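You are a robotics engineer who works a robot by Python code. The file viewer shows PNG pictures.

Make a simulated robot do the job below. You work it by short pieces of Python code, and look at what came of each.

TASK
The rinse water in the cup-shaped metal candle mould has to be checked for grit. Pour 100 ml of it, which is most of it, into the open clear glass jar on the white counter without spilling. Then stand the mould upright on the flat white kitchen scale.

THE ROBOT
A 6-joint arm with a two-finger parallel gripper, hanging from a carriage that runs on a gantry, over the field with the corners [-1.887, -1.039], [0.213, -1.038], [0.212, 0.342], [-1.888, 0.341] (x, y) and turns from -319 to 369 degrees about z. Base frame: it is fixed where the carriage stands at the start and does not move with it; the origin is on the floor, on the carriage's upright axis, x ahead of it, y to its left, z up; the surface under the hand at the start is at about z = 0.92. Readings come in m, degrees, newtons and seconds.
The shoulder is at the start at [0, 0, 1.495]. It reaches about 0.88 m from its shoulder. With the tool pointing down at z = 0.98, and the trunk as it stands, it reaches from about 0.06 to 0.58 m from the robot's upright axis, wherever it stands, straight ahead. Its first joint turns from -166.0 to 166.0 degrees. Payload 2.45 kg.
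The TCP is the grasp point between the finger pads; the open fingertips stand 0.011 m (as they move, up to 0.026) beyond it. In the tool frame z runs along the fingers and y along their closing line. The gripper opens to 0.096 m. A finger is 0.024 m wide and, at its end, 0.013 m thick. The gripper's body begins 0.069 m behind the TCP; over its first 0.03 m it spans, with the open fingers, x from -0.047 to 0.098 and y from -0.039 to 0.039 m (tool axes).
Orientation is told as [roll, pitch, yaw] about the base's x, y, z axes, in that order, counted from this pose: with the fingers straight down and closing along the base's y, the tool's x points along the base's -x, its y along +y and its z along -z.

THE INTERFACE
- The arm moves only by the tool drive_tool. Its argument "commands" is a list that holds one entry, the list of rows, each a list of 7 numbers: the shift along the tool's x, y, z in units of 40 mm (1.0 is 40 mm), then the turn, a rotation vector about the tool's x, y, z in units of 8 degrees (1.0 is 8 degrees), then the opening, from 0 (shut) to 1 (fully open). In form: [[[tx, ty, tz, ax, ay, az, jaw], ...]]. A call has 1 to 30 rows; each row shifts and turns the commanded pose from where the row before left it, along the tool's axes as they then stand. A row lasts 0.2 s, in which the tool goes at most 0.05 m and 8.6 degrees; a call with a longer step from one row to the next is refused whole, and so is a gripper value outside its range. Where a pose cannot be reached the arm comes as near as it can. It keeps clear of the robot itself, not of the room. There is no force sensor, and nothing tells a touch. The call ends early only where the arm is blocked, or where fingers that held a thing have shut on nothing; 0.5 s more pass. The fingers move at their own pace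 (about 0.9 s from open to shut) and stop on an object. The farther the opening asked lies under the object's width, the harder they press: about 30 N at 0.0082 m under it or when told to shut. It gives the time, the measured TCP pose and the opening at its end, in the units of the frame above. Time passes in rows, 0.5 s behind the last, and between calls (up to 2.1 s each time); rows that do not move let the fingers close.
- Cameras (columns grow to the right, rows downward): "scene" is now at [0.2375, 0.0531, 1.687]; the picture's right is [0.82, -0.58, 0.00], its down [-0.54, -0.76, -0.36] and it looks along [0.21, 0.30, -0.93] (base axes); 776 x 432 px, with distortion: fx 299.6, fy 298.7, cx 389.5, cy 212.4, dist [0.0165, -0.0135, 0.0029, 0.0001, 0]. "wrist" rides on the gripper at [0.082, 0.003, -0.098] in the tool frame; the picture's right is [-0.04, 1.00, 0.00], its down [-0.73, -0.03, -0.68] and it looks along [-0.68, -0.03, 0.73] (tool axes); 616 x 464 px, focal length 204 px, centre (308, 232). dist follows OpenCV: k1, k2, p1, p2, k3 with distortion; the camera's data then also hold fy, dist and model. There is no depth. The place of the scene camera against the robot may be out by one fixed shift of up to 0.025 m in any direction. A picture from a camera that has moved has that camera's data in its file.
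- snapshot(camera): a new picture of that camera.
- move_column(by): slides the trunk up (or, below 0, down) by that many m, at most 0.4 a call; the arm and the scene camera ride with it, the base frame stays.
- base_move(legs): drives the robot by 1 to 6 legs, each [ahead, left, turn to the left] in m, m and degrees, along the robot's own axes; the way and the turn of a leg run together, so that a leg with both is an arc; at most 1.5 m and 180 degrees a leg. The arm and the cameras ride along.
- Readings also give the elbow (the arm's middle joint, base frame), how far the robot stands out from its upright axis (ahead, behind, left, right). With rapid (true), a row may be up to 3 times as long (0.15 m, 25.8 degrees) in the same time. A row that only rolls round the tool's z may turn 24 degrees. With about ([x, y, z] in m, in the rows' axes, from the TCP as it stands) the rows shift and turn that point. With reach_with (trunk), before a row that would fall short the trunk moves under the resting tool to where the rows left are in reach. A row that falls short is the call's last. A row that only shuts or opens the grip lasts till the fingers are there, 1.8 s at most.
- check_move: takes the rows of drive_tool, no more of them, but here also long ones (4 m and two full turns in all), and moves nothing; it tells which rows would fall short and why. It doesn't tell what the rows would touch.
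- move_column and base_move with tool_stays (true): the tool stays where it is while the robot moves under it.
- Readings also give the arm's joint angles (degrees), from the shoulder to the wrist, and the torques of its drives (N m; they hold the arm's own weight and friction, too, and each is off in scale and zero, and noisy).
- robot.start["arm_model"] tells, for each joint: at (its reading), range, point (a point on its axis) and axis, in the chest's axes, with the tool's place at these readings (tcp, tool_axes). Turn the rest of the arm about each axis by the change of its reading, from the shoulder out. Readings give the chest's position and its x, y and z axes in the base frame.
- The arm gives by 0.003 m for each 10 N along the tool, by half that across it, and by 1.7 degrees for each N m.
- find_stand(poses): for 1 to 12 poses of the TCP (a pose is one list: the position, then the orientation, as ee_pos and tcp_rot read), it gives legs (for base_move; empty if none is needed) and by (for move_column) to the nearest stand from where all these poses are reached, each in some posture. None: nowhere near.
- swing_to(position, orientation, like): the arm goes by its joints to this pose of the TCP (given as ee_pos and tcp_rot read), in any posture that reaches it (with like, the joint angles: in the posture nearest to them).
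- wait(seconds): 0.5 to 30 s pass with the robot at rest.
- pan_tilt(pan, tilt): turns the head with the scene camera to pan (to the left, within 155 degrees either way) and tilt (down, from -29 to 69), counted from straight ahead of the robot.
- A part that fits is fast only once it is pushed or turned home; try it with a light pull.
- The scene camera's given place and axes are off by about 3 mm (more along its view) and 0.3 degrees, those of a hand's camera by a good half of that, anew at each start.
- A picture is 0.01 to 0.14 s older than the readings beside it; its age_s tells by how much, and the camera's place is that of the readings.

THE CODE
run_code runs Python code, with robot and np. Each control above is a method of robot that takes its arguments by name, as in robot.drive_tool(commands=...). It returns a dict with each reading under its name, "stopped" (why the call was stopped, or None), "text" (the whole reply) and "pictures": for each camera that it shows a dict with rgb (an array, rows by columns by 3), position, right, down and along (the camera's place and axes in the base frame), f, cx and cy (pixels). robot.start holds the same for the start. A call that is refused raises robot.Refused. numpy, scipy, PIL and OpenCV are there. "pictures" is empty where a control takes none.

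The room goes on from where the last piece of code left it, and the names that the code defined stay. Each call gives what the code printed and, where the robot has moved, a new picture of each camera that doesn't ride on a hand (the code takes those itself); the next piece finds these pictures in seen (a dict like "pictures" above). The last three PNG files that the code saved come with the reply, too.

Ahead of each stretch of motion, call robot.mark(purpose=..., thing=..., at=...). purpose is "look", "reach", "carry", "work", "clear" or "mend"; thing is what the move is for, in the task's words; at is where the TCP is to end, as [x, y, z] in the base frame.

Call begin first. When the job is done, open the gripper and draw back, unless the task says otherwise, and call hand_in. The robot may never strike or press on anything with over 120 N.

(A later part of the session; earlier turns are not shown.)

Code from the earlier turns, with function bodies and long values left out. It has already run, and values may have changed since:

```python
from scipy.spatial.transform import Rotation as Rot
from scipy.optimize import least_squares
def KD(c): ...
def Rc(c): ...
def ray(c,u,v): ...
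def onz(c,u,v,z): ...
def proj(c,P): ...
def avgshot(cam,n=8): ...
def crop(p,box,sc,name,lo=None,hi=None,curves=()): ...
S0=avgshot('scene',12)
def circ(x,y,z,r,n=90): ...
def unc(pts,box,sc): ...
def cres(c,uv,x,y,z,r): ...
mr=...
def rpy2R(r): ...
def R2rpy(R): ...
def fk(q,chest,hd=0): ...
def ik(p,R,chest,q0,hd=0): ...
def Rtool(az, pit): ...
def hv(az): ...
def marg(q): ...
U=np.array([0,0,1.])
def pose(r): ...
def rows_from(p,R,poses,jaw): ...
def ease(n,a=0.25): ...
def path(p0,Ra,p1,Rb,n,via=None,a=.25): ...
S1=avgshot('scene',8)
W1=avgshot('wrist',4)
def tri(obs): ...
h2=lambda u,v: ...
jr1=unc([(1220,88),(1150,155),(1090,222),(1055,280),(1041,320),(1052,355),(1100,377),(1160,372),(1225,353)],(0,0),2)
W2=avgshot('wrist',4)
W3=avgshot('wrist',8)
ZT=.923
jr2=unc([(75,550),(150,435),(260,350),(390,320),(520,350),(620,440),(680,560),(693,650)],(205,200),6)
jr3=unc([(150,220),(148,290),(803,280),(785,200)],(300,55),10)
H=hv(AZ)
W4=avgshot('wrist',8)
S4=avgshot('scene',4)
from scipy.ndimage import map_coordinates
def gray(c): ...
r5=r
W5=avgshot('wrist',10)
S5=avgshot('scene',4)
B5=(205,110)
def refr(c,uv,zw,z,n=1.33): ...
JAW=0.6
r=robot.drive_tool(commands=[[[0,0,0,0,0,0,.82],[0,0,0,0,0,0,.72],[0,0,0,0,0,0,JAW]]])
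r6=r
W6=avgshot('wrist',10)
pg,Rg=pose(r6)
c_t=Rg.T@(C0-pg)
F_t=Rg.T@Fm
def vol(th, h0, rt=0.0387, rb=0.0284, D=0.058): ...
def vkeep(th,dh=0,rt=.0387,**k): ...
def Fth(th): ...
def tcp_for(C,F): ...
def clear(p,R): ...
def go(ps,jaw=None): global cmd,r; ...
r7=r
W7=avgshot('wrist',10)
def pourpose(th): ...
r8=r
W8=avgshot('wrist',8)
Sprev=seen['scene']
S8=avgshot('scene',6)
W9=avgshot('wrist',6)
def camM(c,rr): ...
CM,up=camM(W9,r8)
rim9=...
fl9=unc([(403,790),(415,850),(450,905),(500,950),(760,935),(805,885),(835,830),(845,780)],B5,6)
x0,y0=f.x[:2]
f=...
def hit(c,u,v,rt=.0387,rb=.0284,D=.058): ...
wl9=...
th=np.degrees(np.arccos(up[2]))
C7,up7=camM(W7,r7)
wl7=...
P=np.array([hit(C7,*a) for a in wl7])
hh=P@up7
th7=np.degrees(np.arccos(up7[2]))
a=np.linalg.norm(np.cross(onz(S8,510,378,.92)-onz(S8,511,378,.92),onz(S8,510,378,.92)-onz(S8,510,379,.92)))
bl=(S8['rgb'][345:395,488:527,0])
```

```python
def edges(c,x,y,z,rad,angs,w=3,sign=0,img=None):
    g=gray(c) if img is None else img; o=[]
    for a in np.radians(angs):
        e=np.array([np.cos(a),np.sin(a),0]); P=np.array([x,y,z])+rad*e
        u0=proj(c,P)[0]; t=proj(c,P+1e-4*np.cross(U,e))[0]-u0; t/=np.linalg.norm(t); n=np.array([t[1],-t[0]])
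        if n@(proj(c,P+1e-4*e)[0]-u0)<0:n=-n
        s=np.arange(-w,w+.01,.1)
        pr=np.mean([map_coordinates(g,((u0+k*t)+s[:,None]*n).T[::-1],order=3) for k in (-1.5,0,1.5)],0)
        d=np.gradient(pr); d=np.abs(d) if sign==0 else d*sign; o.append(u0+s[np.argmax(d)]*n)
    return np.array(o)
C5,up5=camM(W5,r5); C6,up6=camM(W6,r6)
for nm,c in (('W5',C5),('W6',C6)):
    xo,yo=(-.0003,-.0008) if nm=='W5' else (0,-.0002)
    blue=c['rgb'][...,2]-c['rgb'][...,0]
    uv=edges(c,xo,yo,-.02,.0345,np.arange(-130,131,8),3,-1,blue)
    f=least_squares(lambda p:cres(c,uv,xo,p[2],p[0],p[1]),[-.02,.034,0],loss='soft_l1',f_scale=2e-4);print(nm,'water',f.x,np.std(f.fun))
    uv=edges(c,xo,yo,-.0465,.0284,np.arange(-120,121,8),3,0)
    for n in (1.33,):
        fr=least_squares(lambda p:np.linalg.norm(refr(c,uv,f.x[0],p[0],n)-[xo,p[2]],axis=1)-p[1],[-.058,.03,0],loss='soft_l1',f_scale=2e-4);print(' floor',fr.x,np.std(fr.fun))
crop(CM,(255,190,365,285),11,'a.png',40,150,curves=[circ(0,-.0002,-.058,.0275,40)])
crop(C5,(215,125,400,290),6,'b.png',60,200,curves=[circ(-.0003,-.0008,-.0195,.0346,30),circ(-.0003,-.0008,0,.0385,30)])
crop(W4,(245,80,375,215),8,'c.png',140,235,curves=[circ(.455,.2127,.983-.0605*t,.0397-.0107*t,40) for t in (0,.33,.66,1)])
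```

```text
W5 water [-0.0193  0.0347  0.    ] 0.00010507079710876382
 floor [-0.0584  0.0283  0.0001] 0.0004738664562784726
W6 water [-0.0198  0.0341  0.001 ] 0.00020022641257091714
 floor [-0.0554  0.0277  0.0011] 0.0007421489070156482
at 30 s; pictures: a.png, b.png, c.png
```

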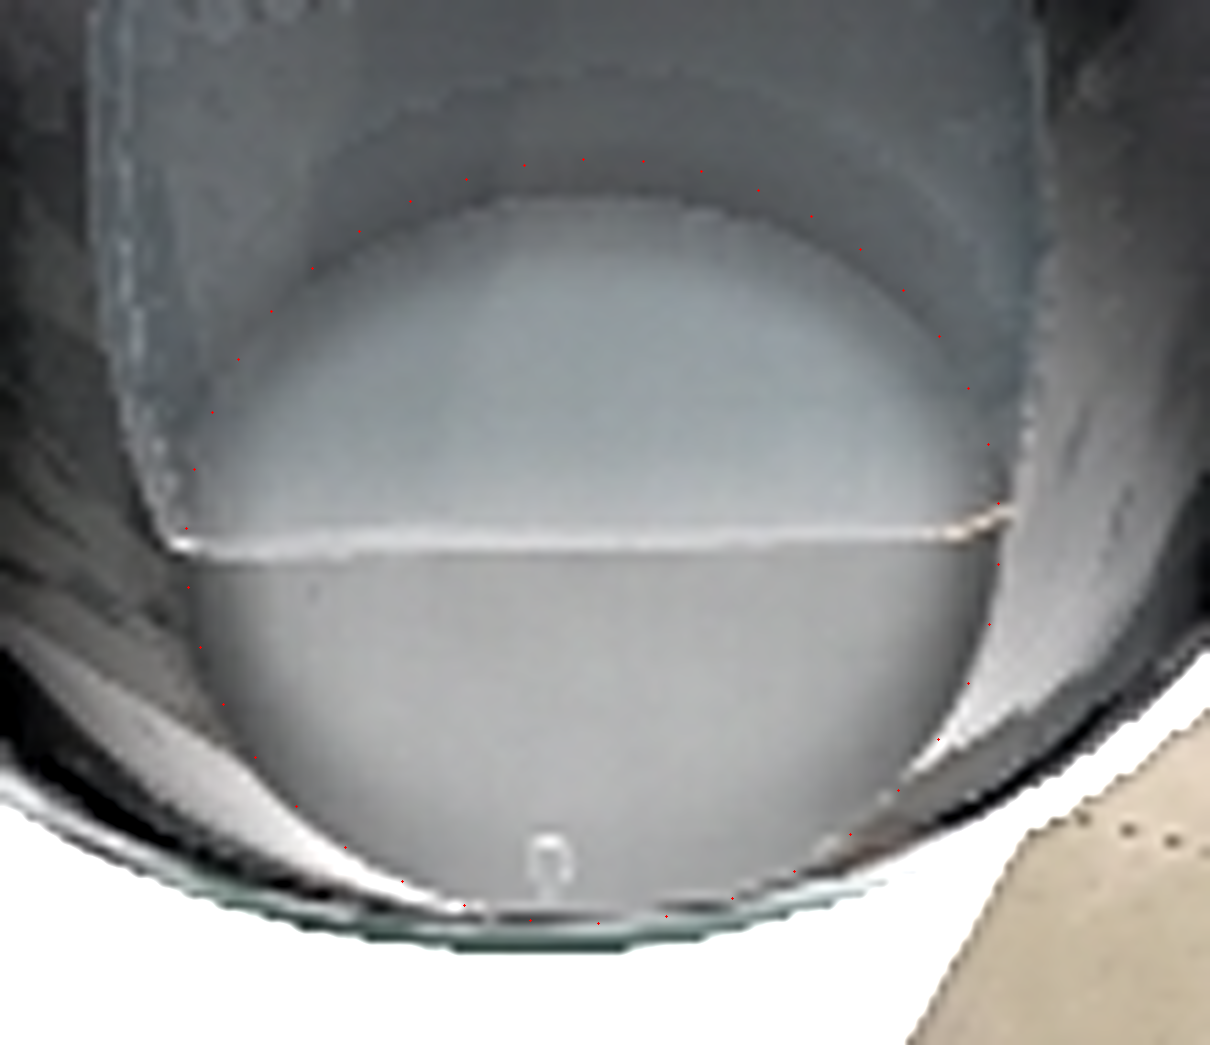

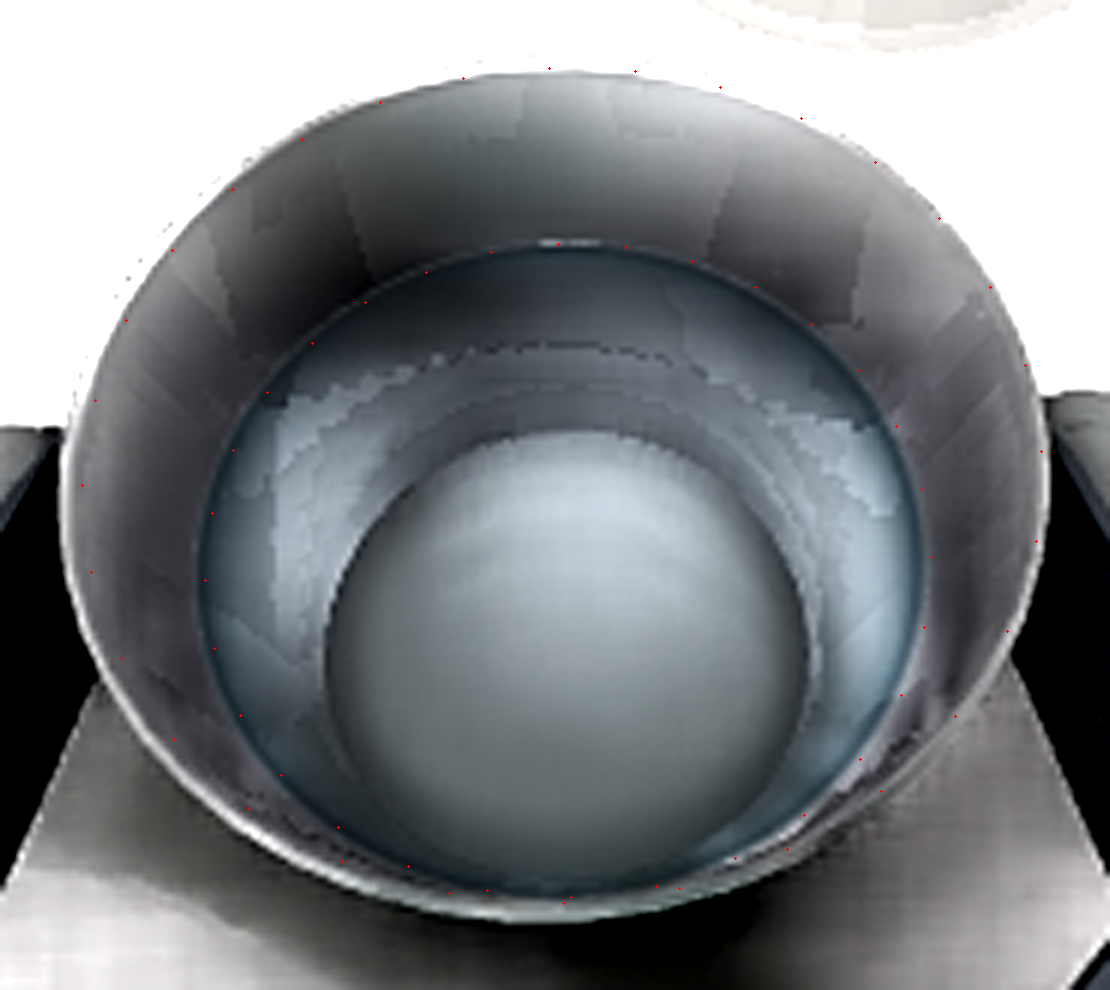

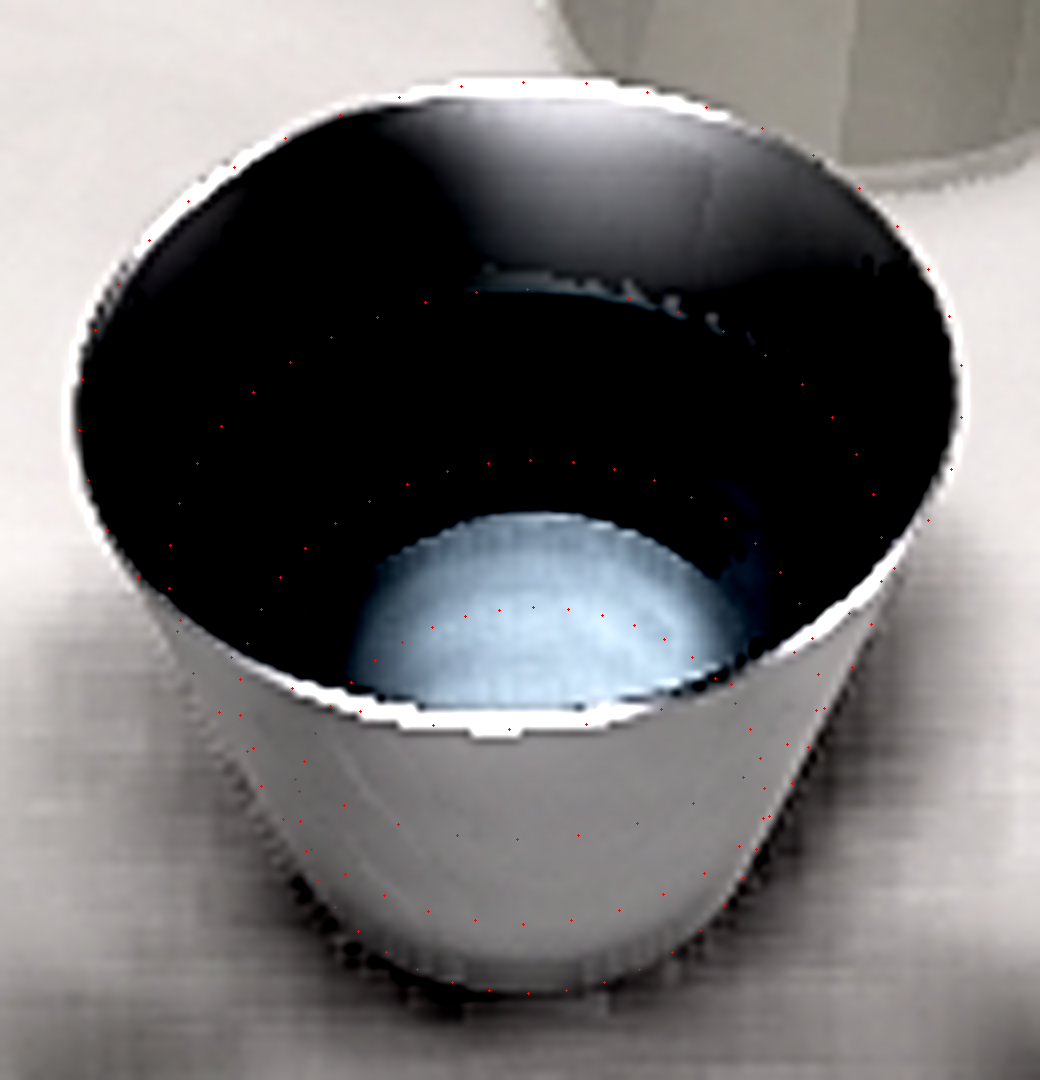

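```python
jr8=unc([(490,54),(360,80),(240,165),(160,310),(132,460),(150,590),(190,675),(620,85),(740,175),(815,305),(843,460),(828,590),(800,660)],(205,20),5)
jr7=unc([(245,200),(275,125),(350,50),(430,12),(600,12),(690,60),(740,120),(775,195)],B5,5)
f=least_squares(lambda p:np.r_[cres(W8,jr8,*p),cres(W7,jr7,*p)],[.45,.05,1.025,.05]);print(f.x,np.std(f.fun))
f=least_squares(lambda p:np.r_[cres(W8,jr8,*p),cres(W7,jr7,*p),cres(W2,jr2,*p),cres(W1,jr1,*p),cres(W3,jr3,*p)],[.45,.05,1.025,.05]);print(f.x,np.std(f.fun))
f=least_squares(lambda p:cres(W8,jr8,*p,.0497),[.45,.05,1.025]);print(f.x,np.std(f.fun),W8['position'])
J2=np.r_[f.x[:2],0]; ZJ2=1.0255
jw8=unc([(500,211),(400,237),(320,320),(281,450),(295,560),(600,242),(680,330),(718,460),(703,570)],(205,20),5)
for rr in (.046,.047,.048): print(rr,least_squares(lambda p:cres(W8,jw8,*p,rr),[.45,.05,.94]).x)
FP=np.array([[x,s*y,z] for s in (-1,1) for x in np.linspace(-.012,.012,5) for y in np.linspace(.036,.05,4) for z in (.021,.01,0)])
def clear2(p,R):
    o=[]
    for P in ((p+R@c_t)+MP2@(R@F_t).T, p+FP@R.T):
        rho=np.hypot(P[:,0]-J2[0],P[:,1]-J2[1]); o.append(np.min(np.hypot(rho-.0484,np.maximum(P[:,2]-ZJ2+.0013,0)))-.0013)
    return np.round(o,4)
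MP2=np.vstack([circ(0,0,-.0605*t,.040-.011*t,96) for t in np.linspace(0,1,25)]+[circ(0,0,-.0605,a,64) for a in np.arange(.002,.029,.002)])
def pp2(th,s,hb):
    F=Fth(th); drop=(F@np.array([.04,0,0]))[2]-(F@np.array([.029,0,-.0605]))[2]
    return tcp_for(J2+s*H+U*(ZJ2+hb+drop)-F@np.array([.04,0,0]),F)
for th in (53,58,63):
    for s in (.026,.029):
        print(th,s,[clear2(*pp2(th,s,hb)) for hb in (-.004,-.007,-.01)])
print(clear2(*pose(r)))
```

```text
[0.455  0.0511 1.0262 0.0497] 0.0004560738493264499
[0.4544 0.0515 1.0255 0.0496] 0.0017752214715305264
[0.4554 0.0512 1.026 ] 0.00019645680290372776 [0.4551 0.0348 1.1881]
0.046 [0.4555 0.0516 0.9435]
0.047 [0.4555 0.052  0.9381]
0.048 [0.4555 0.0524 0.9328]
53 0.026 [array([0.0074, 0.0138]), array([0.0051, 0.0109]), array([0.003 , 0.0079])]
53 0.029 [array([0.009 , 0.0138]), array([0.0068, 0.0109]), array([0.0047, 0.0079])]
58 0.026 [array([0.007 , 0.0138]), array([0.0048, 0.0108]), array([0.0028, 0.0078])]
58 0.029 [array([0.0087, 0.0139]), array([0.0066, 0.0109]), array([0.0046, 0.0079])]
63 0.026 [array([0.0067, 0.0136]), array([0.0046, 0.0106]), array([0.0026, 0.0076])]
63 0.029 [array([0.0085, 0.0137]), array([0.0065, 0.0107]), array([0.0046, 0.0077])]
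[0.0132 0.0323]
at 30 s; pictures: none, as the robot has not moved
```

```python
GE=dict(rt=.0385,rb=.0276,D=.058)
print([(t,round(vkeep(t,-.0012,**GE),1)) for t in (54.5,61,62,63)])
cmd=pose(r)
pa,Ra=pp2(53.5,.028,-.007)
ps=path(*cmd,pa,Ra,8,via=pa+U*.014-H*.003,a=.5)+[pp2(t,.028,-.007) for t in (54.3,55.8,57.4,59,60.5,61.6,62)]
cl=np.array([clear2(*a) for a in ps]);print(cl.min(0)); assert cl.min()>.005
chk=robot.check_move(commands=[rows_from(*cmd,ps,JAW)])['text'];print(chk); assert 'every row' in chk
robot.mark(purpose='work',thing='pour rinse water from the candle mould into the glass jar',at=ps[-1][0].tolist())
go(ps)
Wa=robot.snapshot(camera='wrist')['pictures']['wrist']; crop(Wa,(180,10,440,310),4,'w.png')
```

```text
[(54.5, np.float64(31.9)), (61, np.float64(18.5)), (62, np.float64(16.8)), (63, np.float64(15.1))]
[0.0059 0.0107]
every row is in reach
t 33.7 stopped None pos [0.4482 0.0669 1.0571] err [-0.0002 -0.0001 -0.0006] [ 0.28 -0.18 -0.06] w 0.0716 [29.3, 31.7, 0.0, 64.2, -1.3, -93.8, -139.4]
at 34 s; pictures: scene, w.png
```

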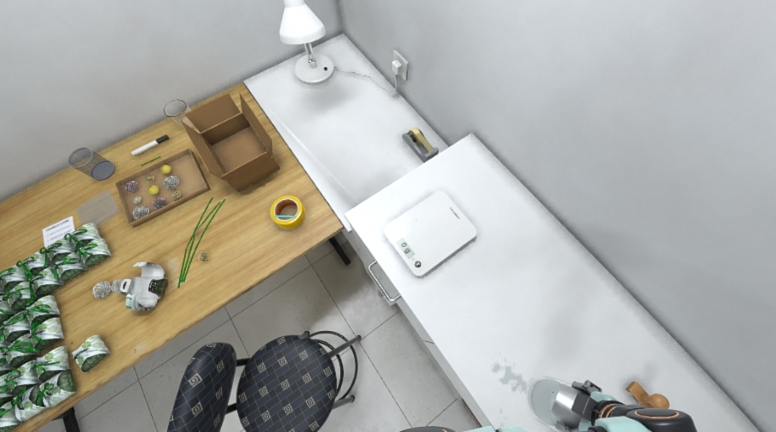

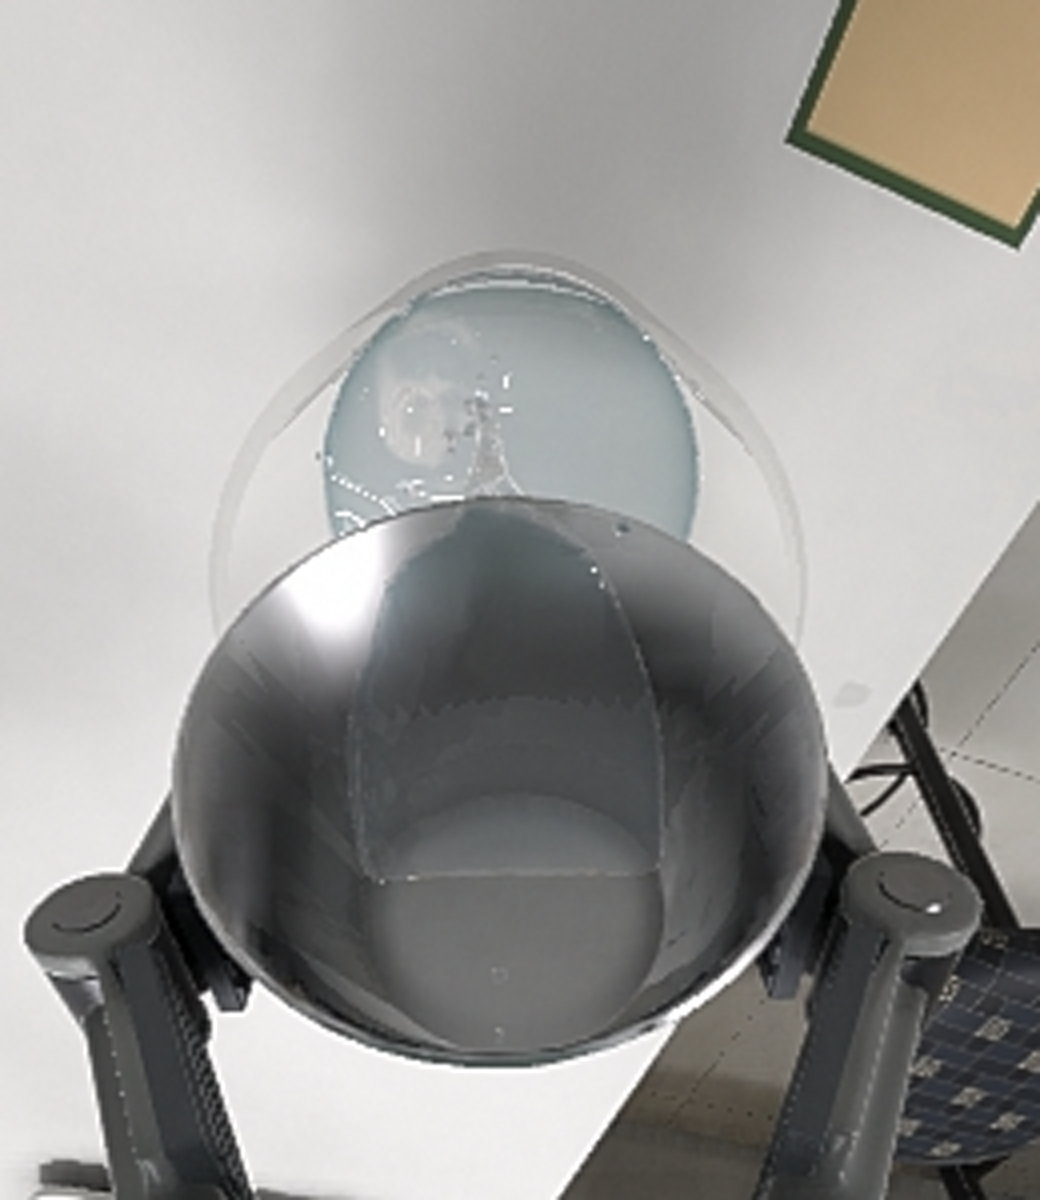

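```python
r10=r;S10=avgshot('scene',4);W10=avgshot('wrist',6); crop(W10,(180,10,440,310),4,'w.png'); crop(W10,(205,110,415,310),6,'c.png',30,170); crop(S10,(470,340,610,432),8,'b.png',120,240)
```

```text
at 39 s; pictures: w.png, c.png, b.png
```

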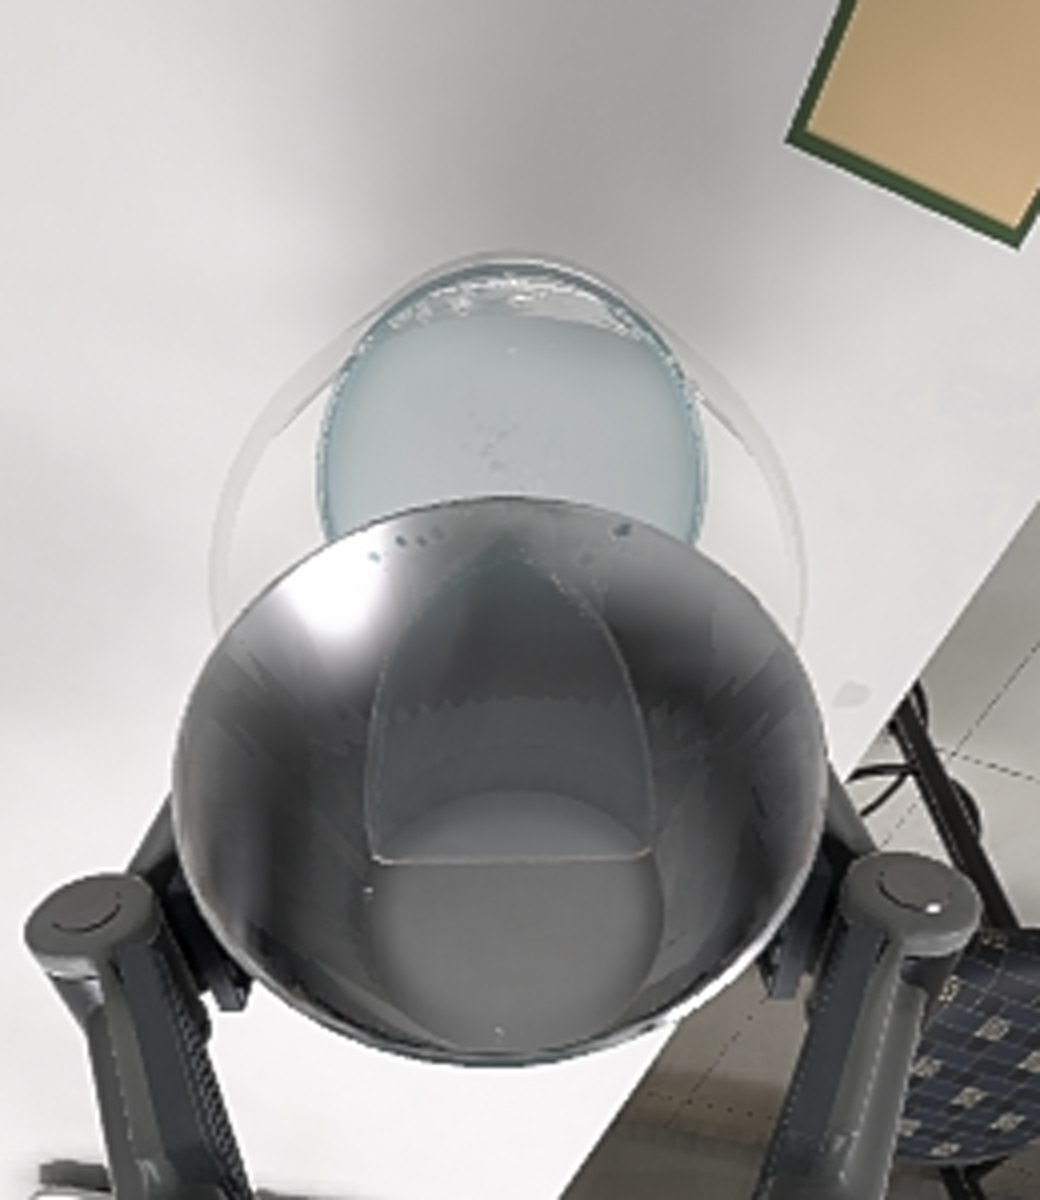

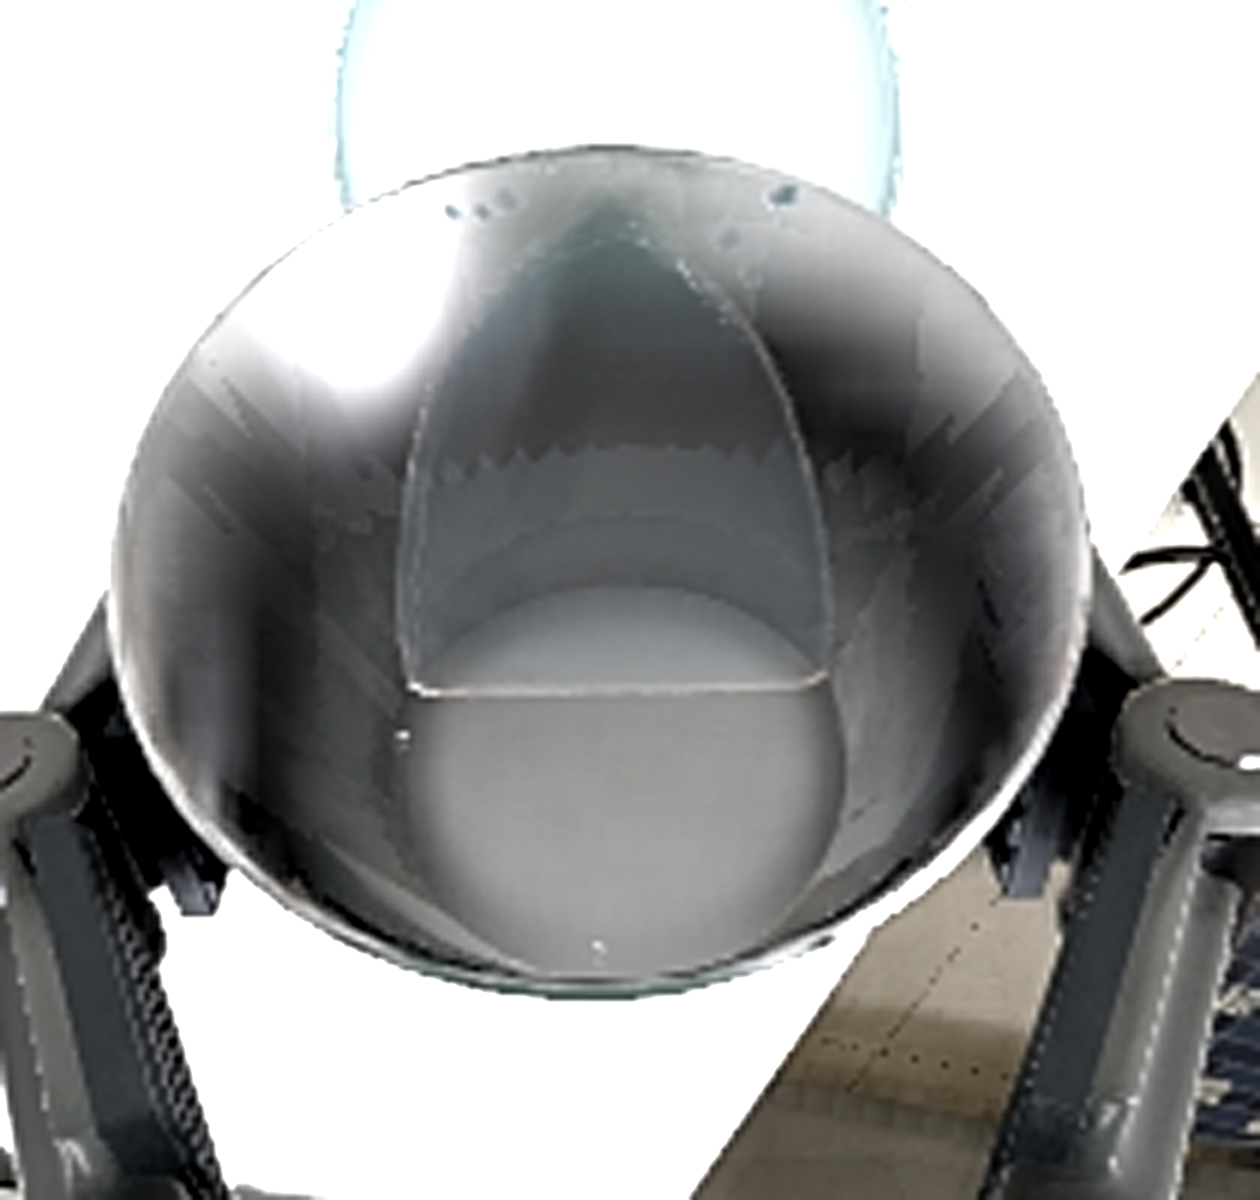

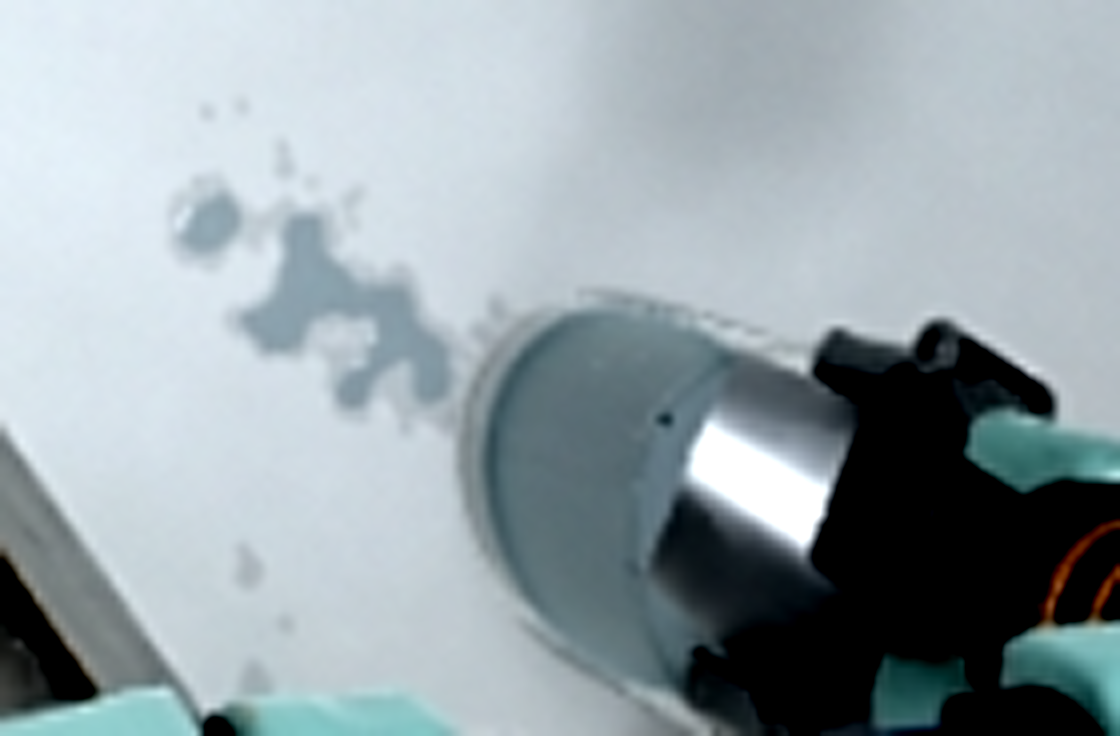

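```python
CM,up=camM(W10,r10); th=np.degrees(np.arccos(up[2]))
wl=unc([(610,225),(510,270),(440,375),(405,500),(400,630),(500,694),(630,690),(760,687),(832,620),(818,500),(780,370),(700,280)],B5,6)
hh=np.array([hit(CM,*a,**GE) for a in wl])@up; print(th,hh,vol(th,hh.mean(),**GE))
crop(S5,(378,182,488,282),10,'a.png',130,255)
crop(S1,(305,105,415,195),10,'b.png',130,255)
crop(W3,(60,305,210,464),6,'c.png')
```

```text
62.199999999999974 [-0.0362 -0.0358 -0.035  -0.0337 -0.0321 -0.0359 -0.036  -0.0359 -0.0368 -0.0368 -0.0364 -0.037 ] 15.521427552673037
at 39 s; pictures: a.png, b.png, c.png
```

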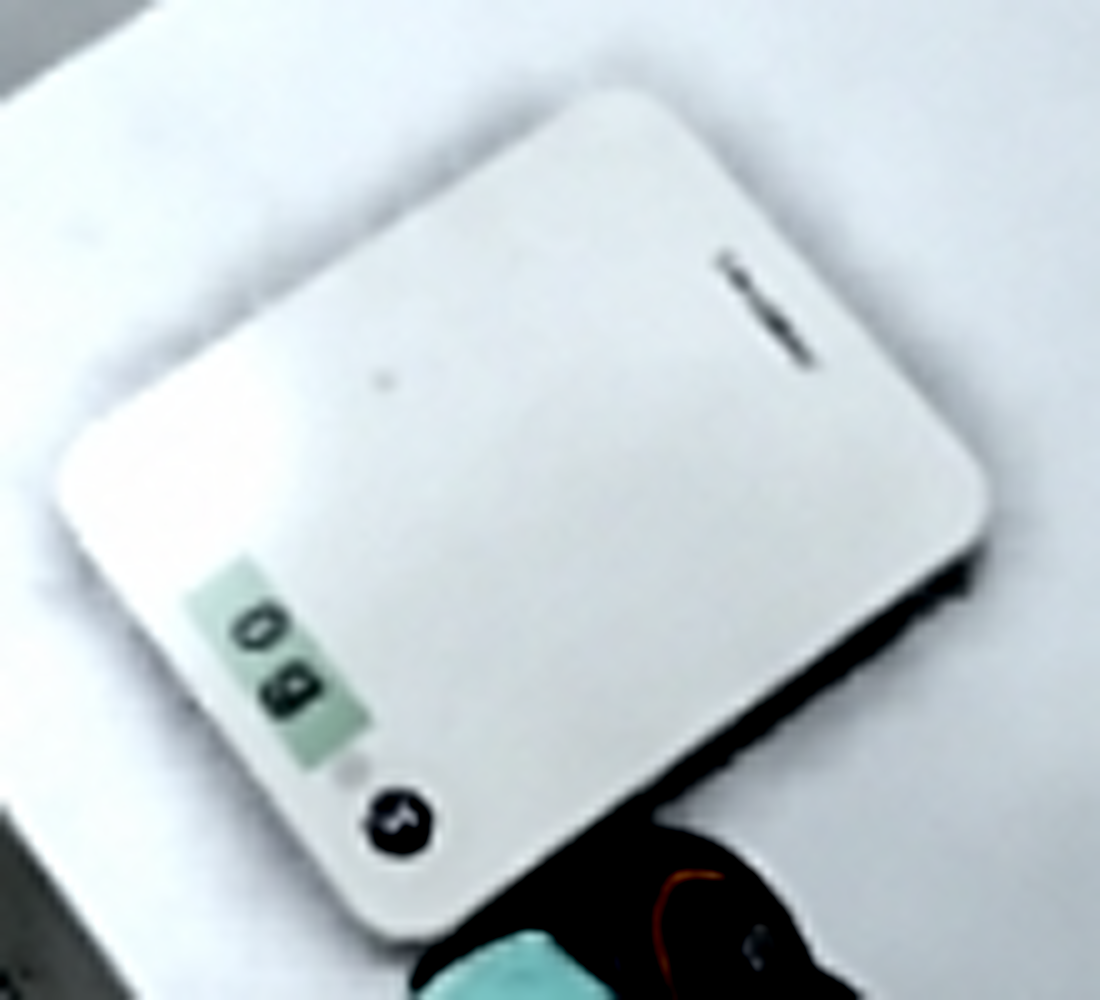

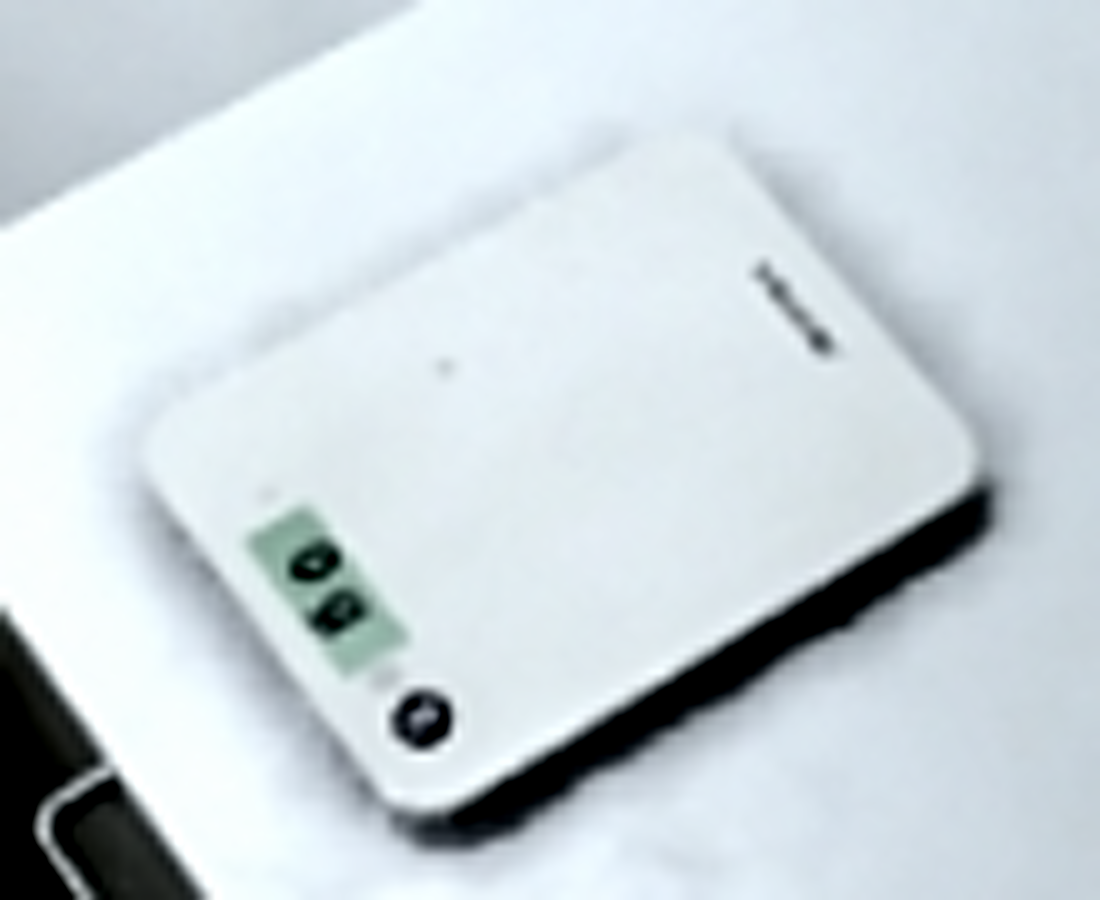

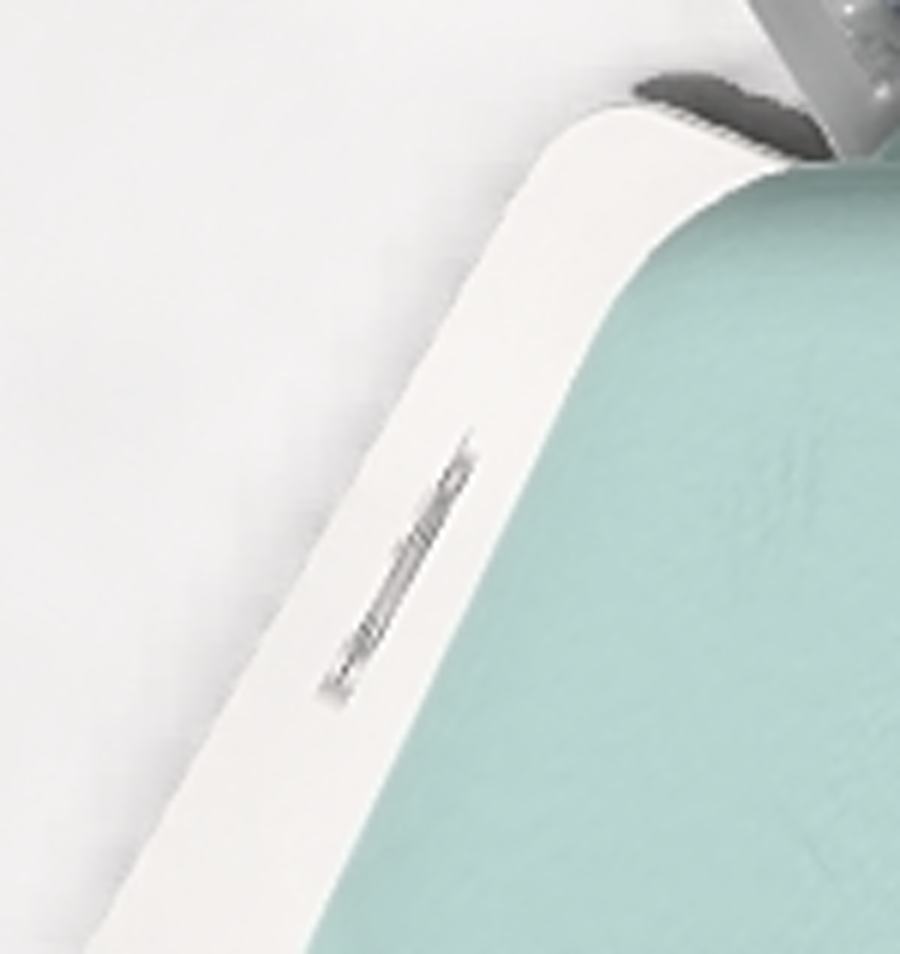

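```python
A=unc([(398,821),(384,381),(766,312),(372,718),(185,597),(245,555),(312,773)],(378,182),10)
B=unc([(422,719),(445,367),(793,308),(410,636),(246,540),(304,505),(351,677)],(305,105),10)
Cc=unc([(391,696),(417,326),(793,266),(377,611),(201,507),(266,469),(309,654)],(305,95),10)
for a,b,c in zip(A,B,Cc): print(tri([(S5,a),(S1,b)]),tri([(S5,a),(S0,c)]))
mrS4=unc([(430,118),(300,165),(205,285),(175,420),(215,560),(330,700),(520,787),(680,745),(770,630),(793,490),(750,310),(600,165)],(482,315),18)
f=least_squares(lambda p:np.r_[cres(S0,mr,*p),cres(S4,mrS4,*p)],[.45,.21,.98,.04]);print('mould rim by scene',f.x)
for z in (.935,.94,.945,.95): print(z,onz(W3,*unc([(402,572)],(60,305),6)[0],z),onz(S5,*unc([(530,505)],(378,182),10)[0],z))
print([onz(S5,*unc([uv],(378,182),10)[0],.942) for uv in [(45,480),(625,65),(1010,505),(400,965)]])
```

```text
[0.3792 0.4752 0.9604] [0.3797 0.4752 0.9608]
[0.4519 0.5772 0.9603] [0.4524 0.5775 0.9596]
[0.5527 0.5307 0.963 ] [0.5543 0.5313 0.96  ]
[0.3911 0.5017 0.9596] [0.3913 0.5018 0.9591]
[0.3682 0.5579 0.9621] [0.3685 0.5579 0.9625]
[0.3889 0.558  0.9626] [0.3896 0.5581 0.9626]
[0.3685 0.4987 0.9619] [0.368  0.4985 0.963 ]
mould rim by scene [0.4376 0.2095 1.0023 0.0392]
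0.935 [0.58   0.5382 0.935 ] [0.4714 0.529  0.935 ]
0.94 [0.5769 0.5355 0.94  ] [0.4699 0.5281 0.94  ]
0.945 [0.5738 0.5327 0.945 ] [0.4684 0.5273 0.945 ]
0.95 [0.5707 0.53   0.95  ] [0.4669 0.5264 0.95  ]
[array([0.3609, 0.6135, 0.942 ]), array([0.5788, 0.6209, 0.942 ]), array([0.5808, 0.4493, 0.942 ]), array([0.3607, 0.446 , 0.942 ])]
at 39 s; pictures: none, as the robot has not moved
```

```python
def Rz(a): return Rot.from_euler('z',a,degrees=True).as_matrix()
ps=[]
for s in ease(12,.35):
    t=62*(1-s); ps.append(pp2(t,np.interp(t,[0,62],[.036,.028]),np.interp(t,[0,35,62],[.014,.008,-.007])))
pe,Re=ps[-1]
ps+=path(pe,Re,[.467,.25,1.03],Rz(14)@Rg,10,via=[.461,.17,1.082],a=.45)
cl=np.array([clear2(*a) for a in ps]);print(cl.min(1)); assert cl.min()>.005
chk=robot.check_move(commands=[rows_from(*cmd,ps,JAW)])['text'];print(chk); assert 'every row' in chk
robot.mark(purpose='carry',thing='candle mould to the kitchen scale',at=[.483,.528,.972])
go(ps)
r11=r;W11=avgshot('wrist',6); crop(W11,(0,0,616,464),2,'w.png')
uv=proj(W11,J2+U*.93)[0].astype(int); B11=(uv[0]-65,uv[1]-50,uv[0]+65,uv[1]+60); print(B11); crop(W11,B11,9,'a.png',130,235)
```

```text
[0.0063 0.0078 0.0103 0.0141 0.0187 0.0216 0.0226 0.0226 0.0216 0.0202 0.0202 0.0204 0.0179 0.0156 0.0163 0.0153 0.0343 0.061  0.078  0.0912 0.0995
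 0.1023]
every row is in reach
t 45.4 stopped None pos [0.4671 0.2502 1.0298] err [ 0.0001  0.0002 -0.0002] [ 0.07 -0.11 -0.03] w 0.0716 [-12.9, 7.7, 0.0, 70.9, -67.2, -66.0, -88.0]
(np.int64(333), np.int64(91), np.int64(463), np.int64(201))
at 45 s; pictures: scene, w.png, a.png
```

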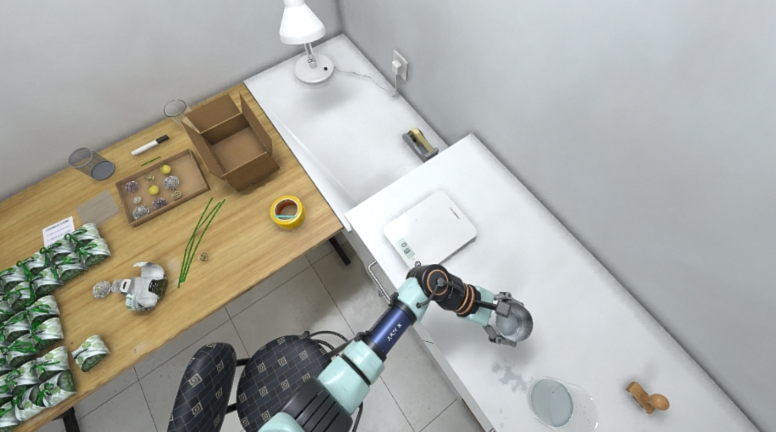

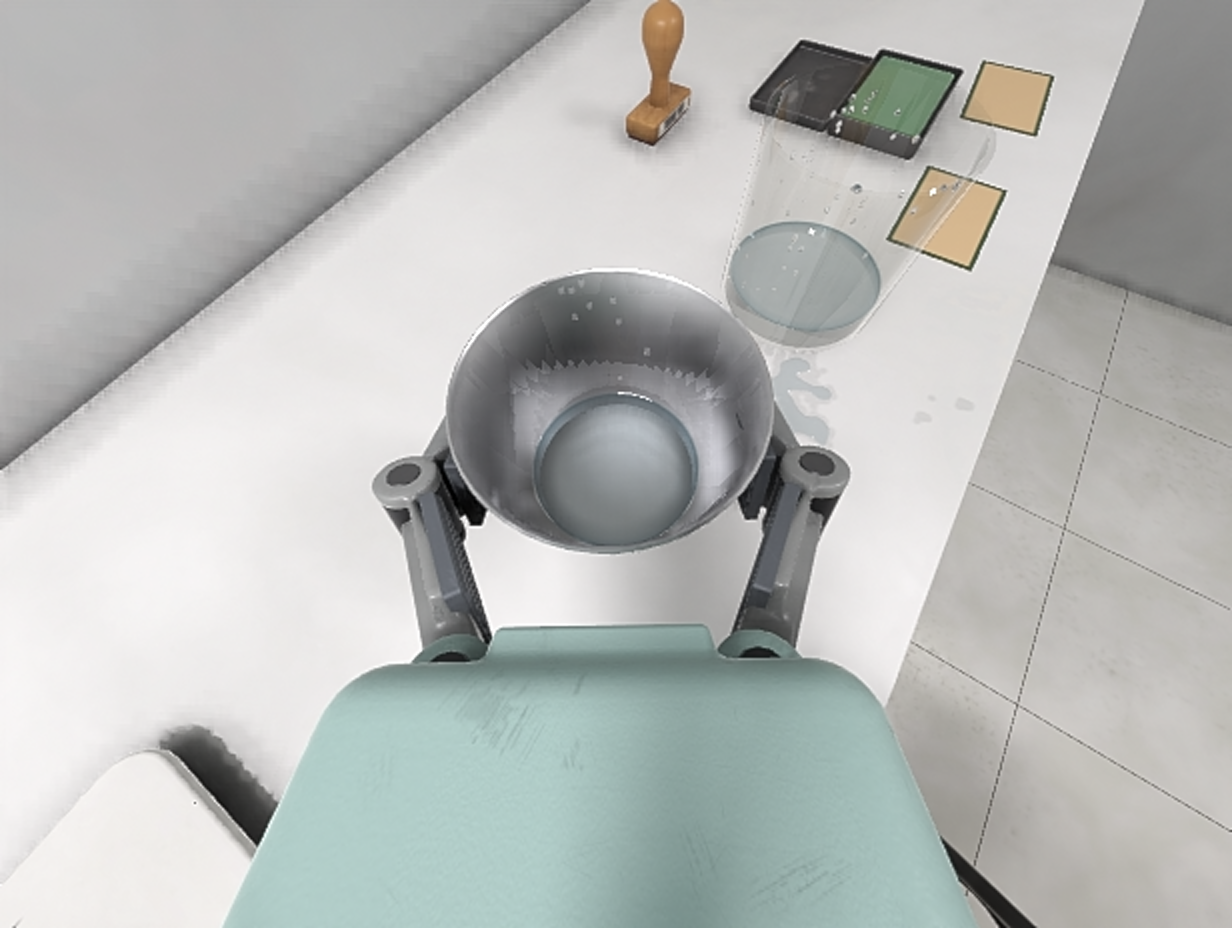

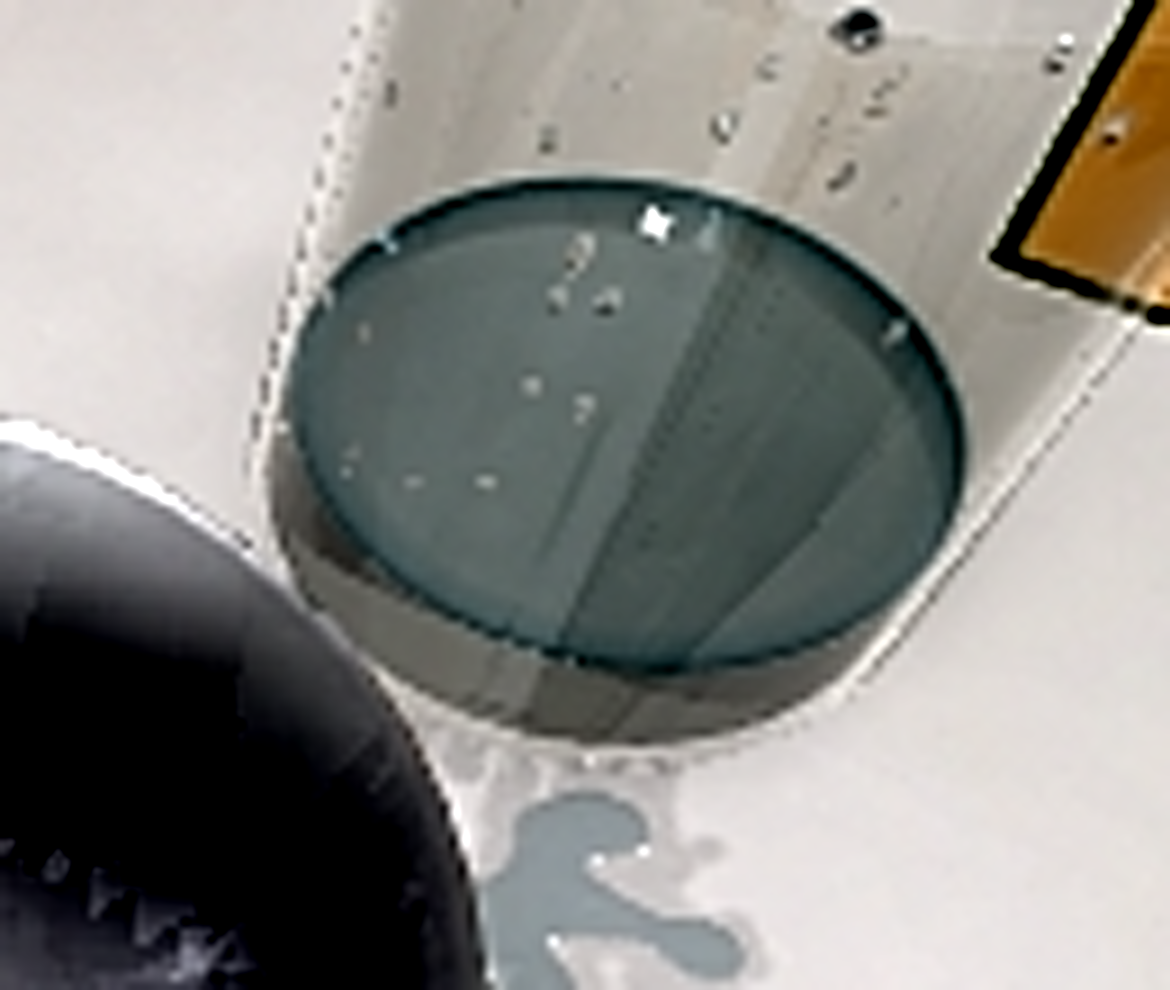

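```python
jw=unc([(590,176),(460,198),(350,265),(288,380),(315,490),(400,585),(520,650),(660,680),(800,660),(910,590),(967,470),(930,340),(840,255),(720,196)],B11,9)
jf=unc([(272,500),(300,585),(380,665),(490,720),(620,745),(740,733),(830,688)],B11,9)
for z in (.938,.94,.942):
    f=least_squares(lambda p:cres(W11,jw,p[0],p[1],z,p[2]),[.45,.05,.047]); x,y,rr=f.x
    g=least_squares(lambda p:cres(W11,jf,x,y,p[0],rr),[.926]); g2=least_squares(lambda p:cres(W11,jf,x,y,*p),[.926,.047])
    print(z,f.x,np.std(f.fun).round(5),g.x,np.std(g.fun).round(5),np.pi*rr*rr*(z-g.x[0])*1e6,g2.x)
crop(W11,(255,185,365,285),11,'a.png',60,220,curves=[(pose(r)[0]+pose(r)[1]@c_t)+circ(0,-.0002,-.052,.0287,40)@(pose(r)[1]@F_t).T])
crop(W11,(0,345,150,464),7,'b.png')
crop(W11,(370,165,500,240),9,'c.png',150,235)
```

```text
0.938 [0.4545 0.0495 0.0479] 0.00039 [0.9233] 0.00028 105.9860889563994 [0.9236 0.0482]
0.94 [0.4543 0.0519 0.0475] 0.00039 [0.9255] 0.00028 102.92162951949415 [0.9258 0.0477]
0.942 [0.4541 0.0542 0.047 ] 0.00038 [0.9276] 0.00027 99.9168054131019 [0.9279 0.0472]
at 45 s; pictures: a.png, b.png, c.png
```

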